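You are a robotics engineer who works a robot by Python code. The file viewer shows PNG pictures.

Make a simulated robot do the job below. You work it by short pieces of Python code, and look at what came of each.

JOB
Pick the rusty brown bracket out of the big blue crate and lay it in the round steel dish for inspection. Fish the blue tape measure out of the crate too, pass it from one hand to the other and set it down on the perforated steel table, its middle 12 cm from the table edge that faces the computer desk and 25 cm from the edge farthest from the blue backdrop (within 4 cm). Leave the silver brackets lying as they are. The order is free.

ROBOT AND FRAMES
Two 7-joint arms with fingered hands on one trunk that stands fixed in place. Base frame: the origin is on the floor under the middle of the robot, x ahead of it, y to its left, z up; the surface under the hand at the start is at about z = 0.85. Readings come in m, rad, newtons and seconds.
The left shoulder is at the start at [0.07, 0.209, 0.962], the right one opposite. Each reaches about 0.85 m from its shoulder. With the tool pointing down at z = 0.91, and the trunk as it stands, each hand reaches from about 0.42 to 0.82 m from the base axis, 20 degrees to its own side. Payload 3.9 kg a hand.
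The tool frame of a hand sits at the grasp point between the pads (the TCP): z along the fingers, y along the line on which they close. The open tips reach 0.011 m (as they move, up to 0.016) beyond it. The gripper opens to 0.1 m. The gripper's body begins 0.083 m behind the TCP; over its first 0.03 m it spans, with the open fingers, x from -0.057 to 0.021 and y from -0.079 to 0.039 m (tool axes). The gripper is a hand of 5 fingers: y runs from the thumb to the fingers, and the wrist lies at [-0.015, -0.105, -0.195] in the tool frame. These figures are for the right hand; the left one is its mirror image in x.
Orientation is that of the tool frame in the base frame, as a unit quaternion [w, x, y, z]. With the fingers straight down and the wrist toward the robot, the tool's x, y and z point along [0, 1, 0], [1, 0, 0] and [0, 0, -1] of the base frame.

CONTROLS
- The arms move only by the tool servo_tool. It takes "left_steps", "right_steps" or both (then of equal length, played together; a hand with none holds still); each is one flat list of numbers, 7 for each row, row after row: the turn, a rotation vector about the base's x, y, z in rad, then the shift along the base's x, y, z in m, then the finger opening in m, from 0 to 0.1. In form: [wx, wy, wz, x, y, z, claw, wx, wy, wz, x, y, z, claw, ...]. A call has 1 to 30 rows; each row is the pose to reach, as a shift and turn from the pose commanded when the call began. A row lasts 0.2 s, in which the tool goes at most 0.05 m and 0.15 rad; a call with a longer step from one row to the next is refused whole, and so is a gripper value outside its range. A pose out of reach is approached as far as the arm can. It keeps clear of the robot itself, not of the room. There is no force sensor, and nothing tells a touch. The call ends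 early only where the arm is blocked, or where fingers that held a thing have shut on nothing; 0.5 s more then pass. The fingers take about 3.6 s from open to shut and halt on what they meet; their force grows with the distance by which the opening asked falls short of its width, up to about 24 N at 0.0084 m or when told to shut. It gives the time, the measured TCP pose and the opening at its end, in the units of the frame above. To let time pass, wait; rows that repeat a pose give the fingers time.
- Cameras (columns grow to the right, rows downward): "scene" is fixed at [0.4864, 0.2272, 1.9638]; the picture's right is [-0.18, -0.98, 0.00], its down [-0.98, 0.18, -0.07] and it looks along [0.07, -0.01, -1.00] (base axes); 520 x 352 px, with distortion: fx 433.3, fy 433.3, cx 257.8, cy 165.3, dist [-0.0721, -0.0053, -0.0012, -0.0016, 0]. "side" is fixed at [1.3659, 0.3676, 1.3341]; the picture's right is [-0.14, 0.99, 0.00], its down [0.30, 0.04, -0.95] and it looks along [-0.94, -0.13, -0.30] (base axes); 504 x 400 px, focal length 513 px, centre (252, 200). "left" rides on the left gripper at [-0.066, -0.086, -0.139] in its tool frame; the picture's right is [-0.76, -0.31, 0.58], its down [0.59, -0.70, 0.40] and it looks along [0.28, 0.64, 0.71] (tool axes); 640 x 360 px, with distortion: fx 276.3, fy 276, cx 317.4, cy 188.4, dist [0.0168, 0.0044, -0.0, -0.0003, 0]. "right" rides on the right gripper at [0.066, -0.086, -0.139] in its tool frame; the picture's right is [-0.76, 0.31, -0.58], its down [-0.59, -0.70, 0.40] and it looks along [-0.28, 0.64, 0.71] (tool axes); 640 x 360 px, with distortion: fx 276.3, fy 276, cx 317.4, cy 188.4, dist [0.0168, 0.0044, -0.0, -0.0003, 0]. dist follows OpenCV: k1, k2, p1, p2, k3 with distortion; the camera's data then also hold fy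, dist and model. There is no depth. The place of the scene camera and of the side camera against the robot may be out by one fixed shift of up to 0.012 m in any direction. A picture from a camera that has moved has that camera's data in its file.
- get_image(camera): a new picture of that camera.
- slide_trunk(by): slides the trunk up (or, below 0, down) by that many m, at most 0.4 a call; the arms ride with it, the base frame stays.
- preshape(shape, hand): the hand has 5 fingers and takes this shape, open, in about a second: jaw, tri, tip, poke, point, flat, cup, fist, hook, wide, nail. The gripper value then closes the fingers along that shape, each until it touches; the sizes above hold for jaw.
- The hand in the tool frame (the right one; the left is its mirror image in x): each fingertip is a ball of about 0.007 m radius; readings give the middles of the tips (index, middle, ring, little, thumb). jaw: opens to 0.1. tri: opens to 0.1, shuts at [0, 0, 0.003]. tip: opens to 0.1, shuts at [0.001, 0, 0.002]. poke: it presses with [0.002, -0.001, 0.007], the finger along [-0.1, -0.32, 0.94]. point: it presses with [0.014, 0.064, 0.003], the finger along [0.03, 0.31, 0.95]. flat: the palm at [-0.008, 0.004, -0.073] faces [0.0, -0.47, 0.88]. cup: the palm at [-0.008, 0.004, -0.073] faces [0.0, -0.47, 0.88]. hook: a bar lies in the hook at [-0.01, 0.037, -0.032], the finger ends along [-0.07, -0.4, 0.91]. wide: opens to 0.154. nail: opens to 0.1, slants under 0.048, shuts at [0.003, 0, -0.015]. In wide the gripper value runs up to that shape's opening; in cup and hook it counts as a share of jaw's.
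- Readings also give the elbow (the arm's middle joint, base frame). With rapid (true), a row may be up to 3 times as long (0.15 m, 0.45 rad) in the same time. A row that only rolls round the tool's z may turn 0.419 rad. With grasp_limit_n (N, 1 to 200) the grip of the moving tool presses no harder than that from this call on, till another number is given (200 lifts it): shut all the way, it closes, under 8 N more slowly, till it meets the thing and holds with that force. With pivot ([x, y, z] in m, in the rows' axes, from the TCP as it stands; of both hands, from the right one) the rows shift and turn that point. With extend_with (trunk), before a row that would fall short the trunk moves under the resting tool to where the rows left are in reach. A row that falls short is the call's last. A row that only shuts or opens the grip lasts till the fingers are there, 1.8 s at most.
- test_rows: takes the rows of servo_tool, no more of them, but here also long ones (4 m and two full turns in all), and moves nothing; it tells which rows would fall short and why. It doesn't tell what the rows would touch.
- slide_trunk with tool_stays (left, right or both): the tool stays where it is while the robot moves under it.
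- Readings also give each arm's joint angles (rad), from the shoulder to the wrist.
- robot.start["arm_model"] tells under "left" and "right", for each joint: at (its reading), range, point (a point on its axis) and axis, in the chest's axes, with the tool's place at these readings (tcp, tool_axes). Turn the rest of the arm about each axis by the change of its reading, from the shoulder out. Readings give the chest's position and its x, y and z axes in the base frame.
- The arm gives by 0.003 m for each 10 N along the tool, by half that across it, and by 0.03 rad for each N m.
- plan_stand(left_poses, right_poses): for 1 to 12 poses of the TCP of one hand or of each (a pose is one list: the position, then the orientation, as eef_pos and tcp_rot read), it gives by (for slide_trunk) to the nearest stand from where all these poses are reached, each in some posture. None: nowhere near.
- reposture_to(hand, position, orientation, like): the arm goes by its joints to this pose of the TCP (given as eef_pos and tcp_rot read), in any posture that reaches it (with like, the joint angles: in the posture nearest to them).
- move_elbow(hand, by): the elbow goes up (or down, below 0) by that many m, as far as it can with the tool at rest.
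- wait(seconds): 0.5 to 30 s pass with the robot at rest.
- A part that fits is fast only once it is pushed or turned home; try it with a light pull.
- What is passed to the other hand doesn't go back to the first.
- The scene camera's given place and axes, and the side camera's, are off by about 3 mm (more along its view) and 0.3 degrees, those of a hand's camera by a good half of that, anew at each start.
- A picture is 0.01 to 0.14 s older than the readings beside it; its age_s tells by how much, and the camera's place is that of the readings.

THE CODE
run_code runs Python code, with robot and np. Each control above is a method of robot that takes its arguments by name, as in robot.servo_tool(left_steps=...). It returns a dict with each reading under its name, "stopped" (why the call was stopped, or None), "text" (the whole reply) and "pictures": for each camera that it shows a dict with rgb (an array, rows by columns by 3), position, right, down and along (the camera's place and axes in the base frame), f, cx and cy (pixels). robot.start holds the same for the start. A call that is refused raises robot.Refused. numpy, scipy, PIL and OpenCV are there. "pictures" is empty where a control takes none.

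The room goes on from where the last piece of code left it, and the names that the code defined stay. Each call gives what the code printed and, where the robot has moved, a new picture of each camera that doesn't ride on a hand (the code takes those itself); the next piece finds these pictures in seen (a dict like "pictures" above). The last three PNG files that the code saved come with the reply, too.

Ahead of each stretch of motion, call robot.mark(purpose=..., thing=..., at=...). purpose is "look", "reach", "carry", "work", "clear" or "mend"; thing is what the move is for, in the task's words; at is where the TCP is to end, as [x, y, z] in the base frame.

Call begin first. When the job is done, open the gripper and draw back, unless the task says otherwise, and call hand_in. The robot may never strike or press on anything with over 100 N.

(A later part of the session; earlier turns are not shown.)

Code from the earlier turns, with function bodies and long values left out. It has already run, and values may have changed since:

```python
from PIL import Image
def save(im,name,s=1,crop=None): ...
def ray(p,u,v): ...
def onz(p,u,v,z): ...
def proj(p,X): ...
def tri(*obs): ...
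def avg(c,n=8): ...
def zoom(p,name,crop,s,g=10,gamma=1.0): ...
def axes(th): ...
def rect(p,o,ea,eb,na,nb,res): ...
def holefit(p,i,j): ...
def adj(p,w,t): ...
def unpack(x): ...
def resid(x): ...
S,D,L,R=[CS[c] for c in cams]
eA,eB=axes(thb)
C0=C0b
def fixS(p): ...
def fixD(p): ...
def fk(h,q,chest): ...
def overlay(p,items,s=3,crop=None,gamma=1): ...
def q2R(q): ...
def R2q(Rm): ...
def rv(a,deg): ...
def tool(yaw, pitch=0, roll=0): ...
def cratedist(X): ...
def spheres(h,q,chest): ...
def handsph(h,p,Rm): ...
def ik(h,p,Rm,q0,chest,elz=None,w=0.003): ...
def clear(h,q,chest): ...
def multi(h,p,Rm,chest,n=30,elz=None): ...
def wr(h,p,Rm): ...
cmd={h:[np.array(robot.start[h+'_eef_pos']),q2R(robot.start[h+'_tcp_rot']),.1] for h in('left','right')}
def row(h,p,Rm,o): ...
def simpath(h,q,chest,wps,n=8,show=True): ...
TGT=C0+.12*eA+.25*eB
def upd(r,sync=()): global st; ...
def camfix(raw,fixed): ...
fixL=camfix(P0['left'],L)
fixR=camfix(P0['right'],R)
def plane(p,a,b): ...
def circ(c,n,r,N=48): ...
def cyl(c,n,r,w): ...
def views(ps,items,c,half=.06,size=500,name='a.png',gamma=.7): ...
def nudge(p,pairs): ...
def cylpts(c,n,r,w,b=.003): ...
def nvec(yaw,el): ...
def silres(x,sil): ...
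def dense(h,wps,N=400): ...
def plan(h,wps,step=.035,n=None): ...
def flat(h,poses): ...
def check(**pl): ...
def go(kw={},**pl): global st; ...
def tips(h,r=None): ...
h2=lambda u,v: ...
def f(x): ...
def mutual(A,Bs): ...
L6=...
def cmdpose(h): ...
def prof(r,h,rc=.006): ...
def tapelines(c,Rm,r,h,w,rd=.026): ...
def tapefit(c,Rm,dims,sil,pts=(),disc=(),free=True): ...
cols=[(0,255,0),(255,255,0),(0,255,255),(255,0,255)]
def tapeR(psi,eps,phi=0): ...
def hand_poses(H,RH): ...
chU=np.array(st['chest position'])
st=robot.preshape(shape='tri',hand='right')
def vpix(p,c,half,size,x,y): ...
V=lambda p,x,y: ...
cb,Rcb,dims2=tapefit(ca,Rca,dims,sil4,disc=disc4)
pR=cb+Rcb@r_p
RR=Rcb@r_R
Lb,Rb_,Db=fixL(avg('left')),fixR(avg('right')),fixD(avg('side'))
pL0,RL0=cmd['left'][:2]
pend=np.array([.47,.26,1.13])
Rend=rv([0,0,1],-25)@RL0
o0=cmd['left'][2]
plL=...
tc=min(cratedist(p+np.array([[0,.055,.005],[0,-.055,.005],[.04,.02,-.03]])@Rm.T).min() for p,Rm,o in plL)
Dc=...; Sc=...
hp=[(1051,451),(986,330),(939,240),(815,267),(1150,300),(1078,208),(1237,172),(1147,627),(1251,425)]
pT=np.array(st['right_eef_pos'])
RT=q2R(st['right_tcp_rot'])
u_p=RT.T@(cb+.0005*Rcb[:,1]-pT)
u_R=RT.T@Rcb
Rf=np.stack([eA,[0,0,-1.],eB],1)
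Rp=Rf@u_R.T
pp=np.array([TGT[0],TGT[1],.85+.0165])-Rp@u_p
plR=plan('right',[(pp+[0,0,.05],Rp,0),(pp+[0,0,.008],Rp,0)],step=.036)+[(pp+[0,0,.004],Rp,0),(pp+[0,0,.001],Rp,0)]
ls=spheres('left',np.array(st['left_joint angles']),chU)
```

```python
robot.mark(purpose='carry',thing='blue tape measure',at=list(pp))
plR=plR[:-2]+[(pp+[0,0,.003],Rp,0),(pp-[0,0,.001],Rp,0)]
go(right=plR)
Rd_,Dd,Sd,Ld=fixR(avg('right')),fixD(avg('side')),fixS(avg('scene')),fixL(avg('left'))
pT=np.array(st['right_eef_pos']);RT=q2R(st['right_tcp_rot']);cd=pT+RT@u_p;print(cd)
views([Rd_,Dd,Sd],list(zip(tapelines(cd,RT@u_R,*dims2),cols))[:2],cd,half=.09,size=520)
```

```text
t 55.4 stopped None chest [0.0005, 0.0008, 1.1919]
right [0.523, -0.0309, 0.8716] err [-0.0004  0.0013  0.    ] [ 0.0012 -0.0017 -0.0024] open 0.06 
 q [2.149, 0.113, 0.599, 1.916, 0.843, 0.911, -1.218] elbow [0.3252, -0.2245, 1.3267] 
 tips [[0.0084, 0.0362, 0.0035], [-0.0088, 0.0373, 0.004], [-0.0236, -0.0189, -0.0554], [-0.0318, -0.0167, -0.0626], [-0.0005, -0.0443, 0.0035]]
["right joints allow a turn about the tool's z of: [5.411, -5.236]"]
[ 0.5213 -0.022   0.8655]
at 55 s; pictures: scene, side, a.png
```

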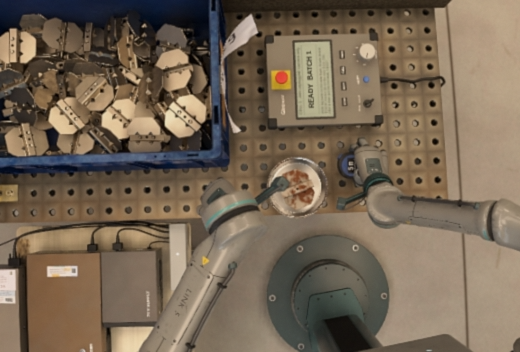

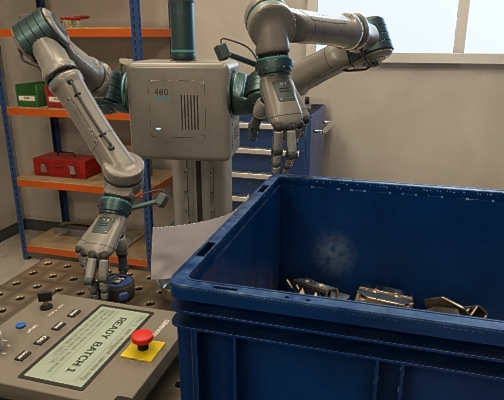

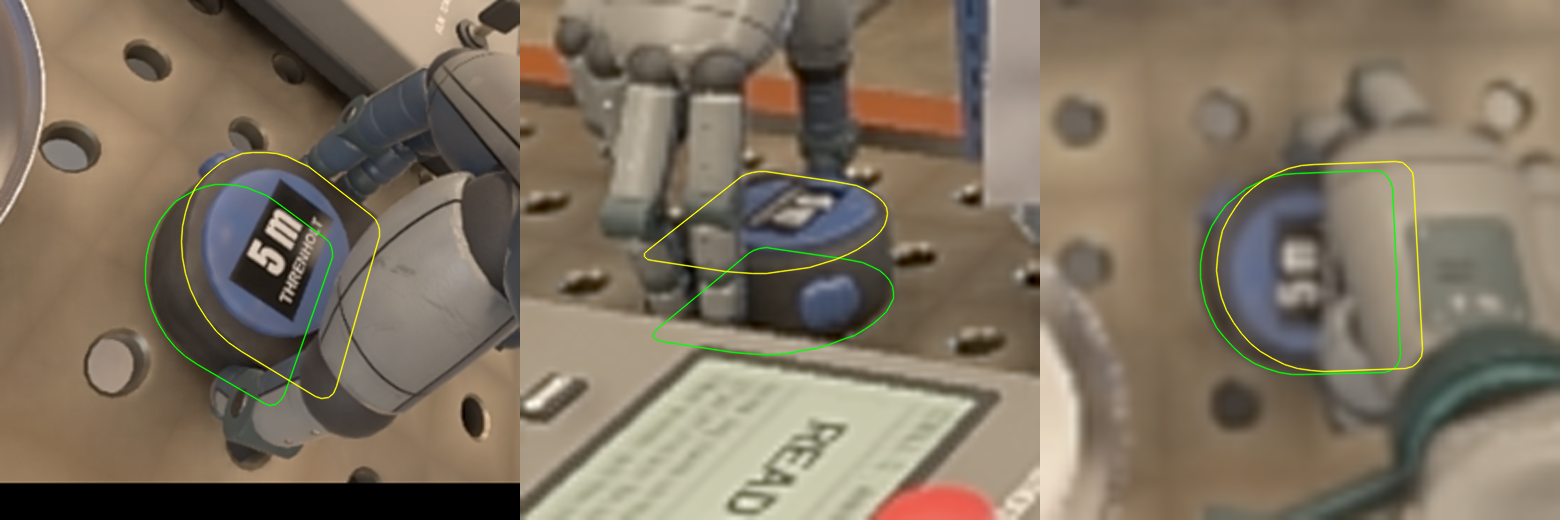

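```python
p1=pp-[0,0,.0022];pe=pp+[-.04,-.11,.17]
robot.mark(purpose='clear',thing='blue tape measure',at=list(pe))
keep=list(cmd['right']);cmd['right']=[p1,Rp,.086]
plR=[(p1,Rp,0),(p1,Rp,.086)]+plan('right',[(p1+[0,0,.05],Rp,.086),(pe,Rp,.095)],step=.03)
cmd['right']=keep
check(right=plR)
if 'every row' in robot.test_rows(right_steps=flat('right',plR))['text']:
    go(right=plR)
    Se,De,Re=fixS(avg('scene',16)),fixD(avg('side')),fixR(avg('right'))
    T=np.array([TGT[0],TGT[1],.882])
    Image.fromarray(overlay(Se,[(T,(255,0,0)),(circ(T,[0,0,1],.04),(0,255,0)),(np.array([C0+.5*eA,C0,C0+1.1*eB]),(255,255,0))],3)).save('a.png')
    Image.fromarray(np.vstack([np.hstack([overlay(q,[],3,(0,0,260,180)) for q in (S,Se)]),np.hstack([overlay(q,[],3,(0,240,260,400)) for q in (D,De)])])).save('b.png')
    save(Re['rgb'],'r.png',2)
```

```text
every row is in reach
right fingertips at the last pose, as now bent (base frame): [[0.52, -0.138, 1.038], [0.519, -0.156, 1.038], [0.461, -0.163, 1.098], [0.462, -0.172, 1.106], [0.44, -0.136, 1.039]]
right 12 rows; end q [ 2.76  0.61  0.49  2.28  1.2   0.95 -1.81] err 0.0 min clear ('cam', 0.246) end ('cam', 0.369)
t 58.7 stopped None chest [0.001, 0.0009, 1.1918]
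right [0.4817, -0.1428, 1.0436] err [-0.0017 -0.0006  0.001 ] [ 0.0025 -0.0032 -0.0024] open 0.0943 
 q [2.789, 0.578, 0.466, 2.29, 1.225, 0.911, -1.78] elbow [0.1812, -0.3561, 1.4197] 
 tips [[0.0089, 0.0539, 0.0008], [-0.0086, 0.054, 0.0038], [-0.0237, -0.0166, -0.0413], [-0.0331, -0.0163, -0.0481], [0.0, -0.0558, 0.0036]]
["right joints allow a turn about the tool's z of: [5.76, -0.698]"]
at 59 s; pictures: scene, side, a.png, b.png, r.png
```

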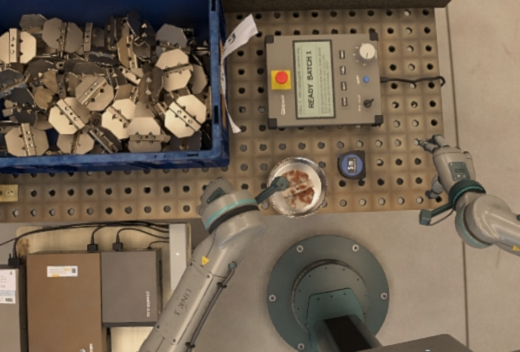

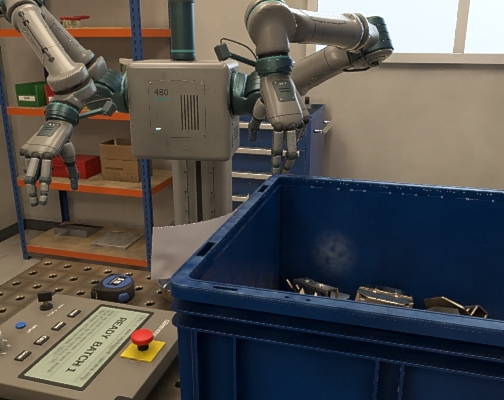

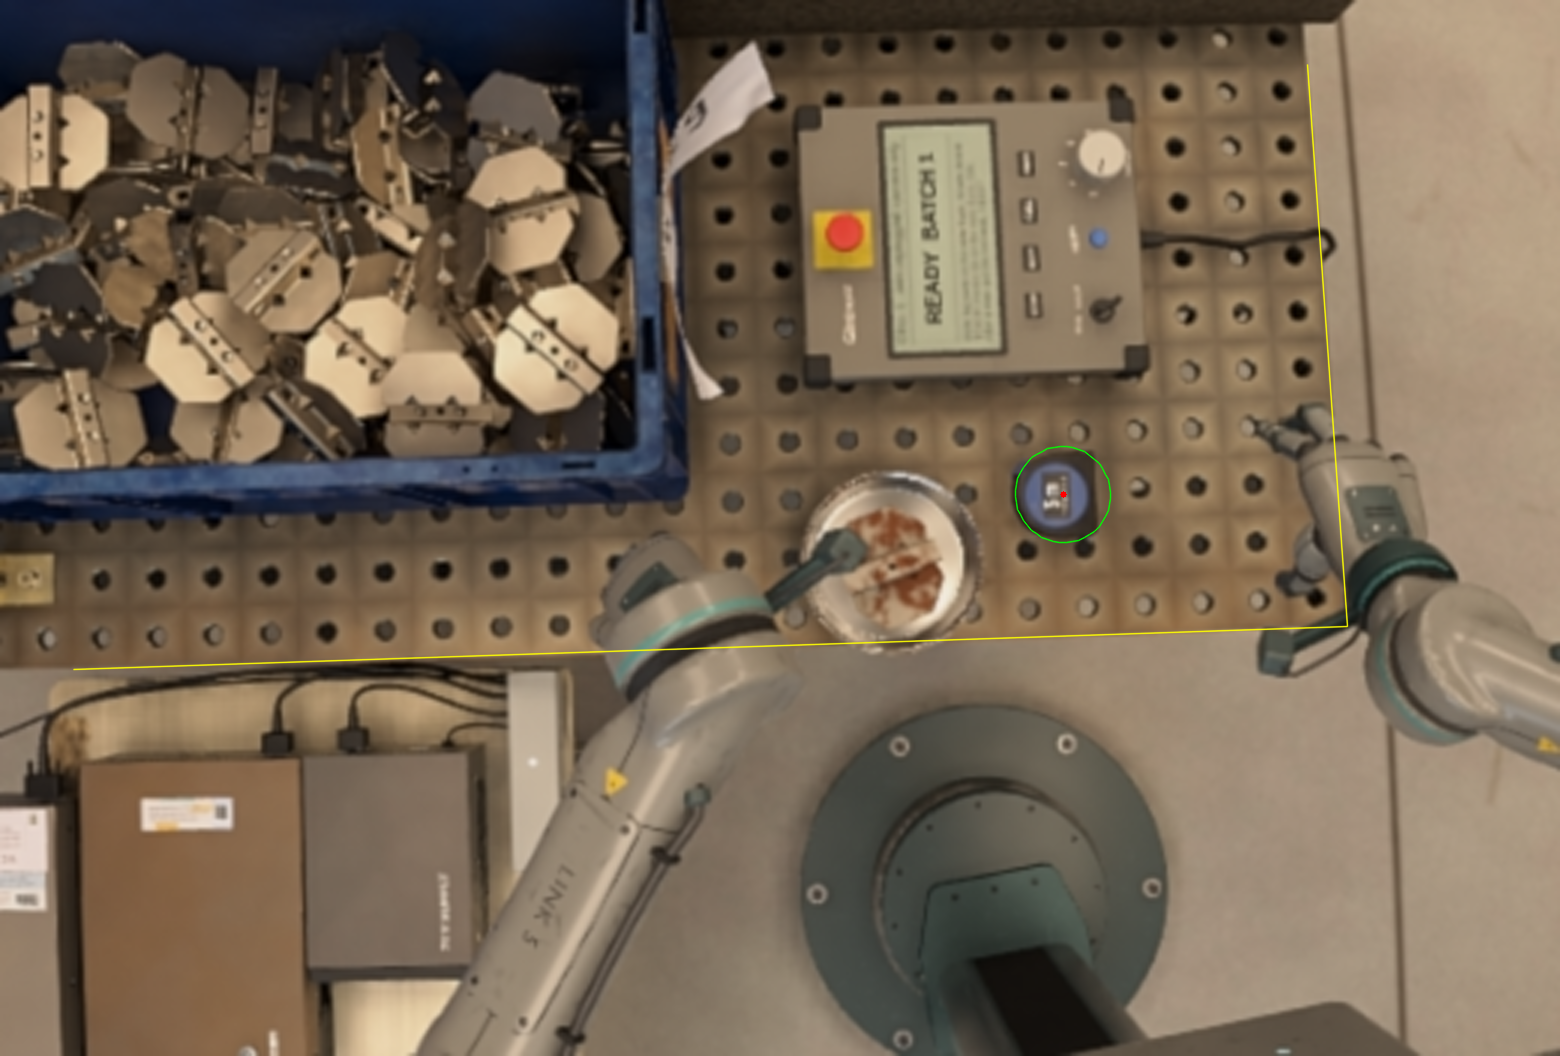

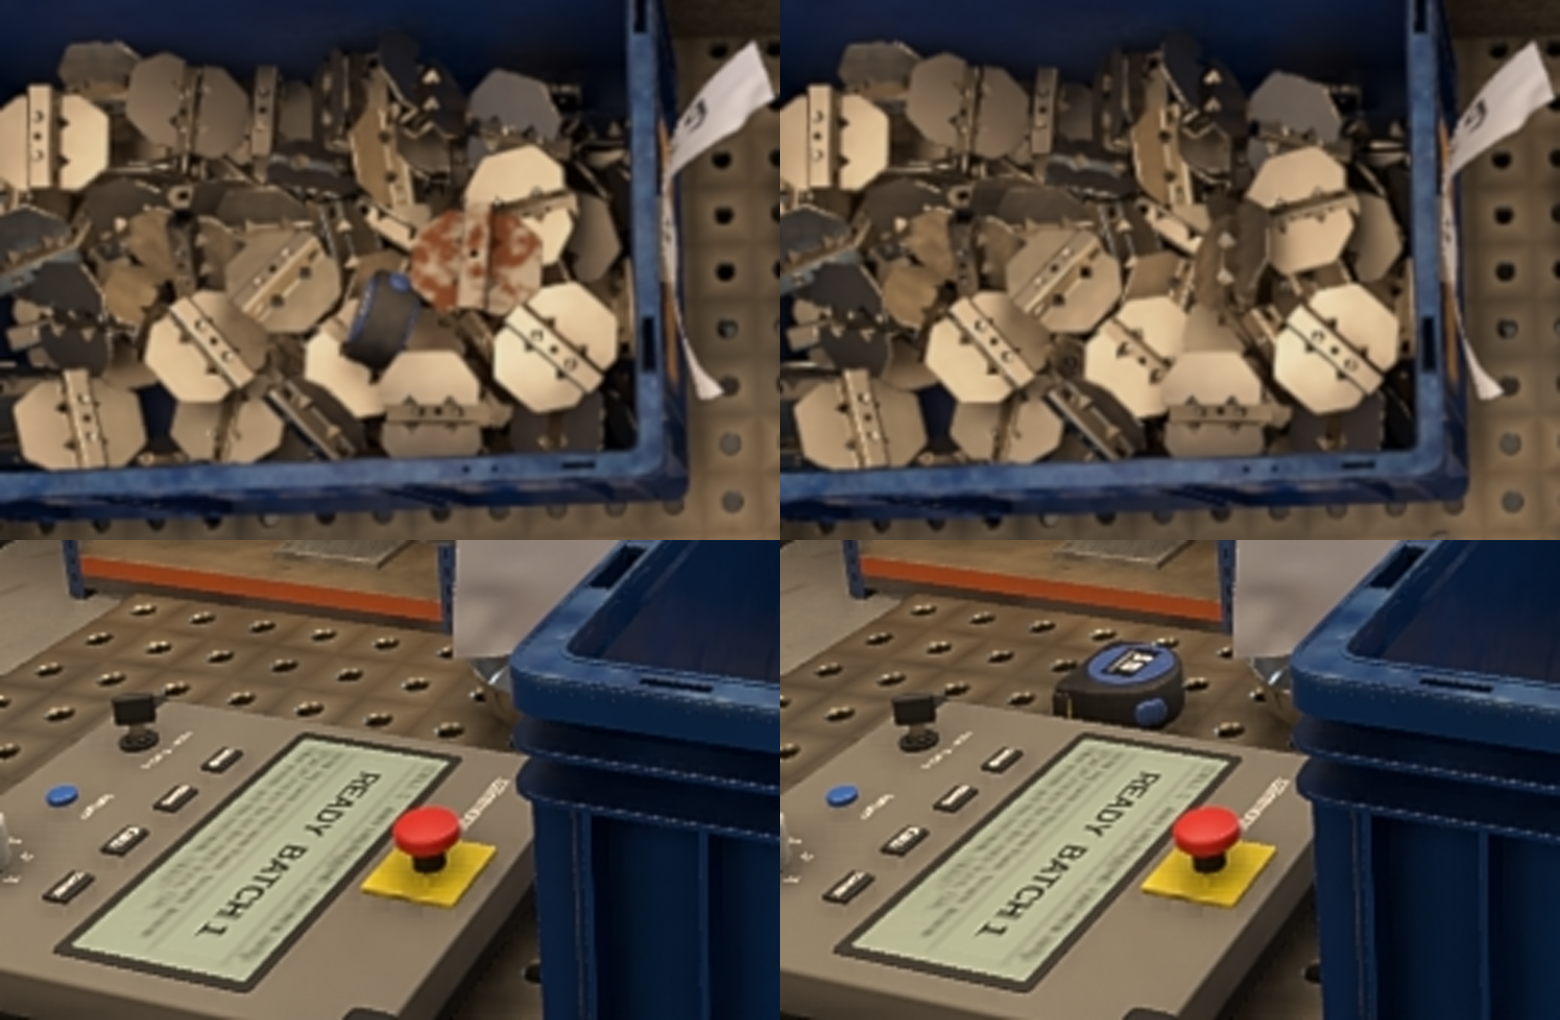

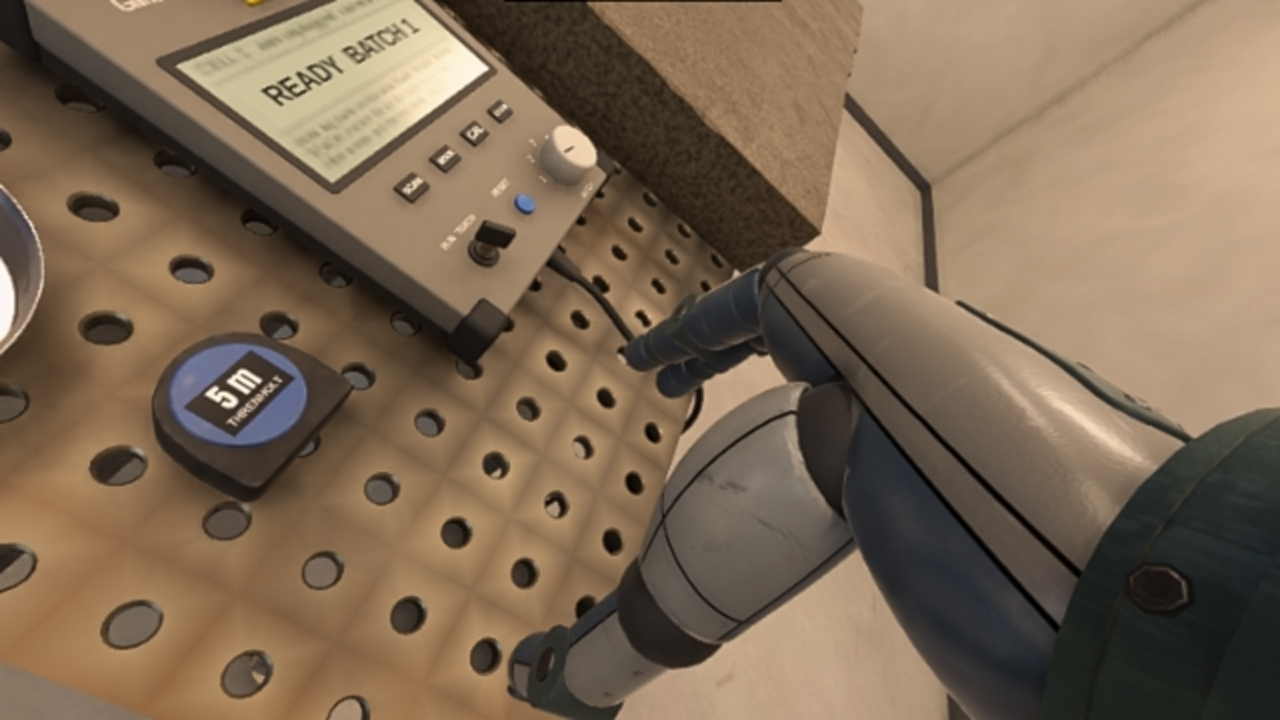

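Request:
hand_in()

```text
Handed in.
```

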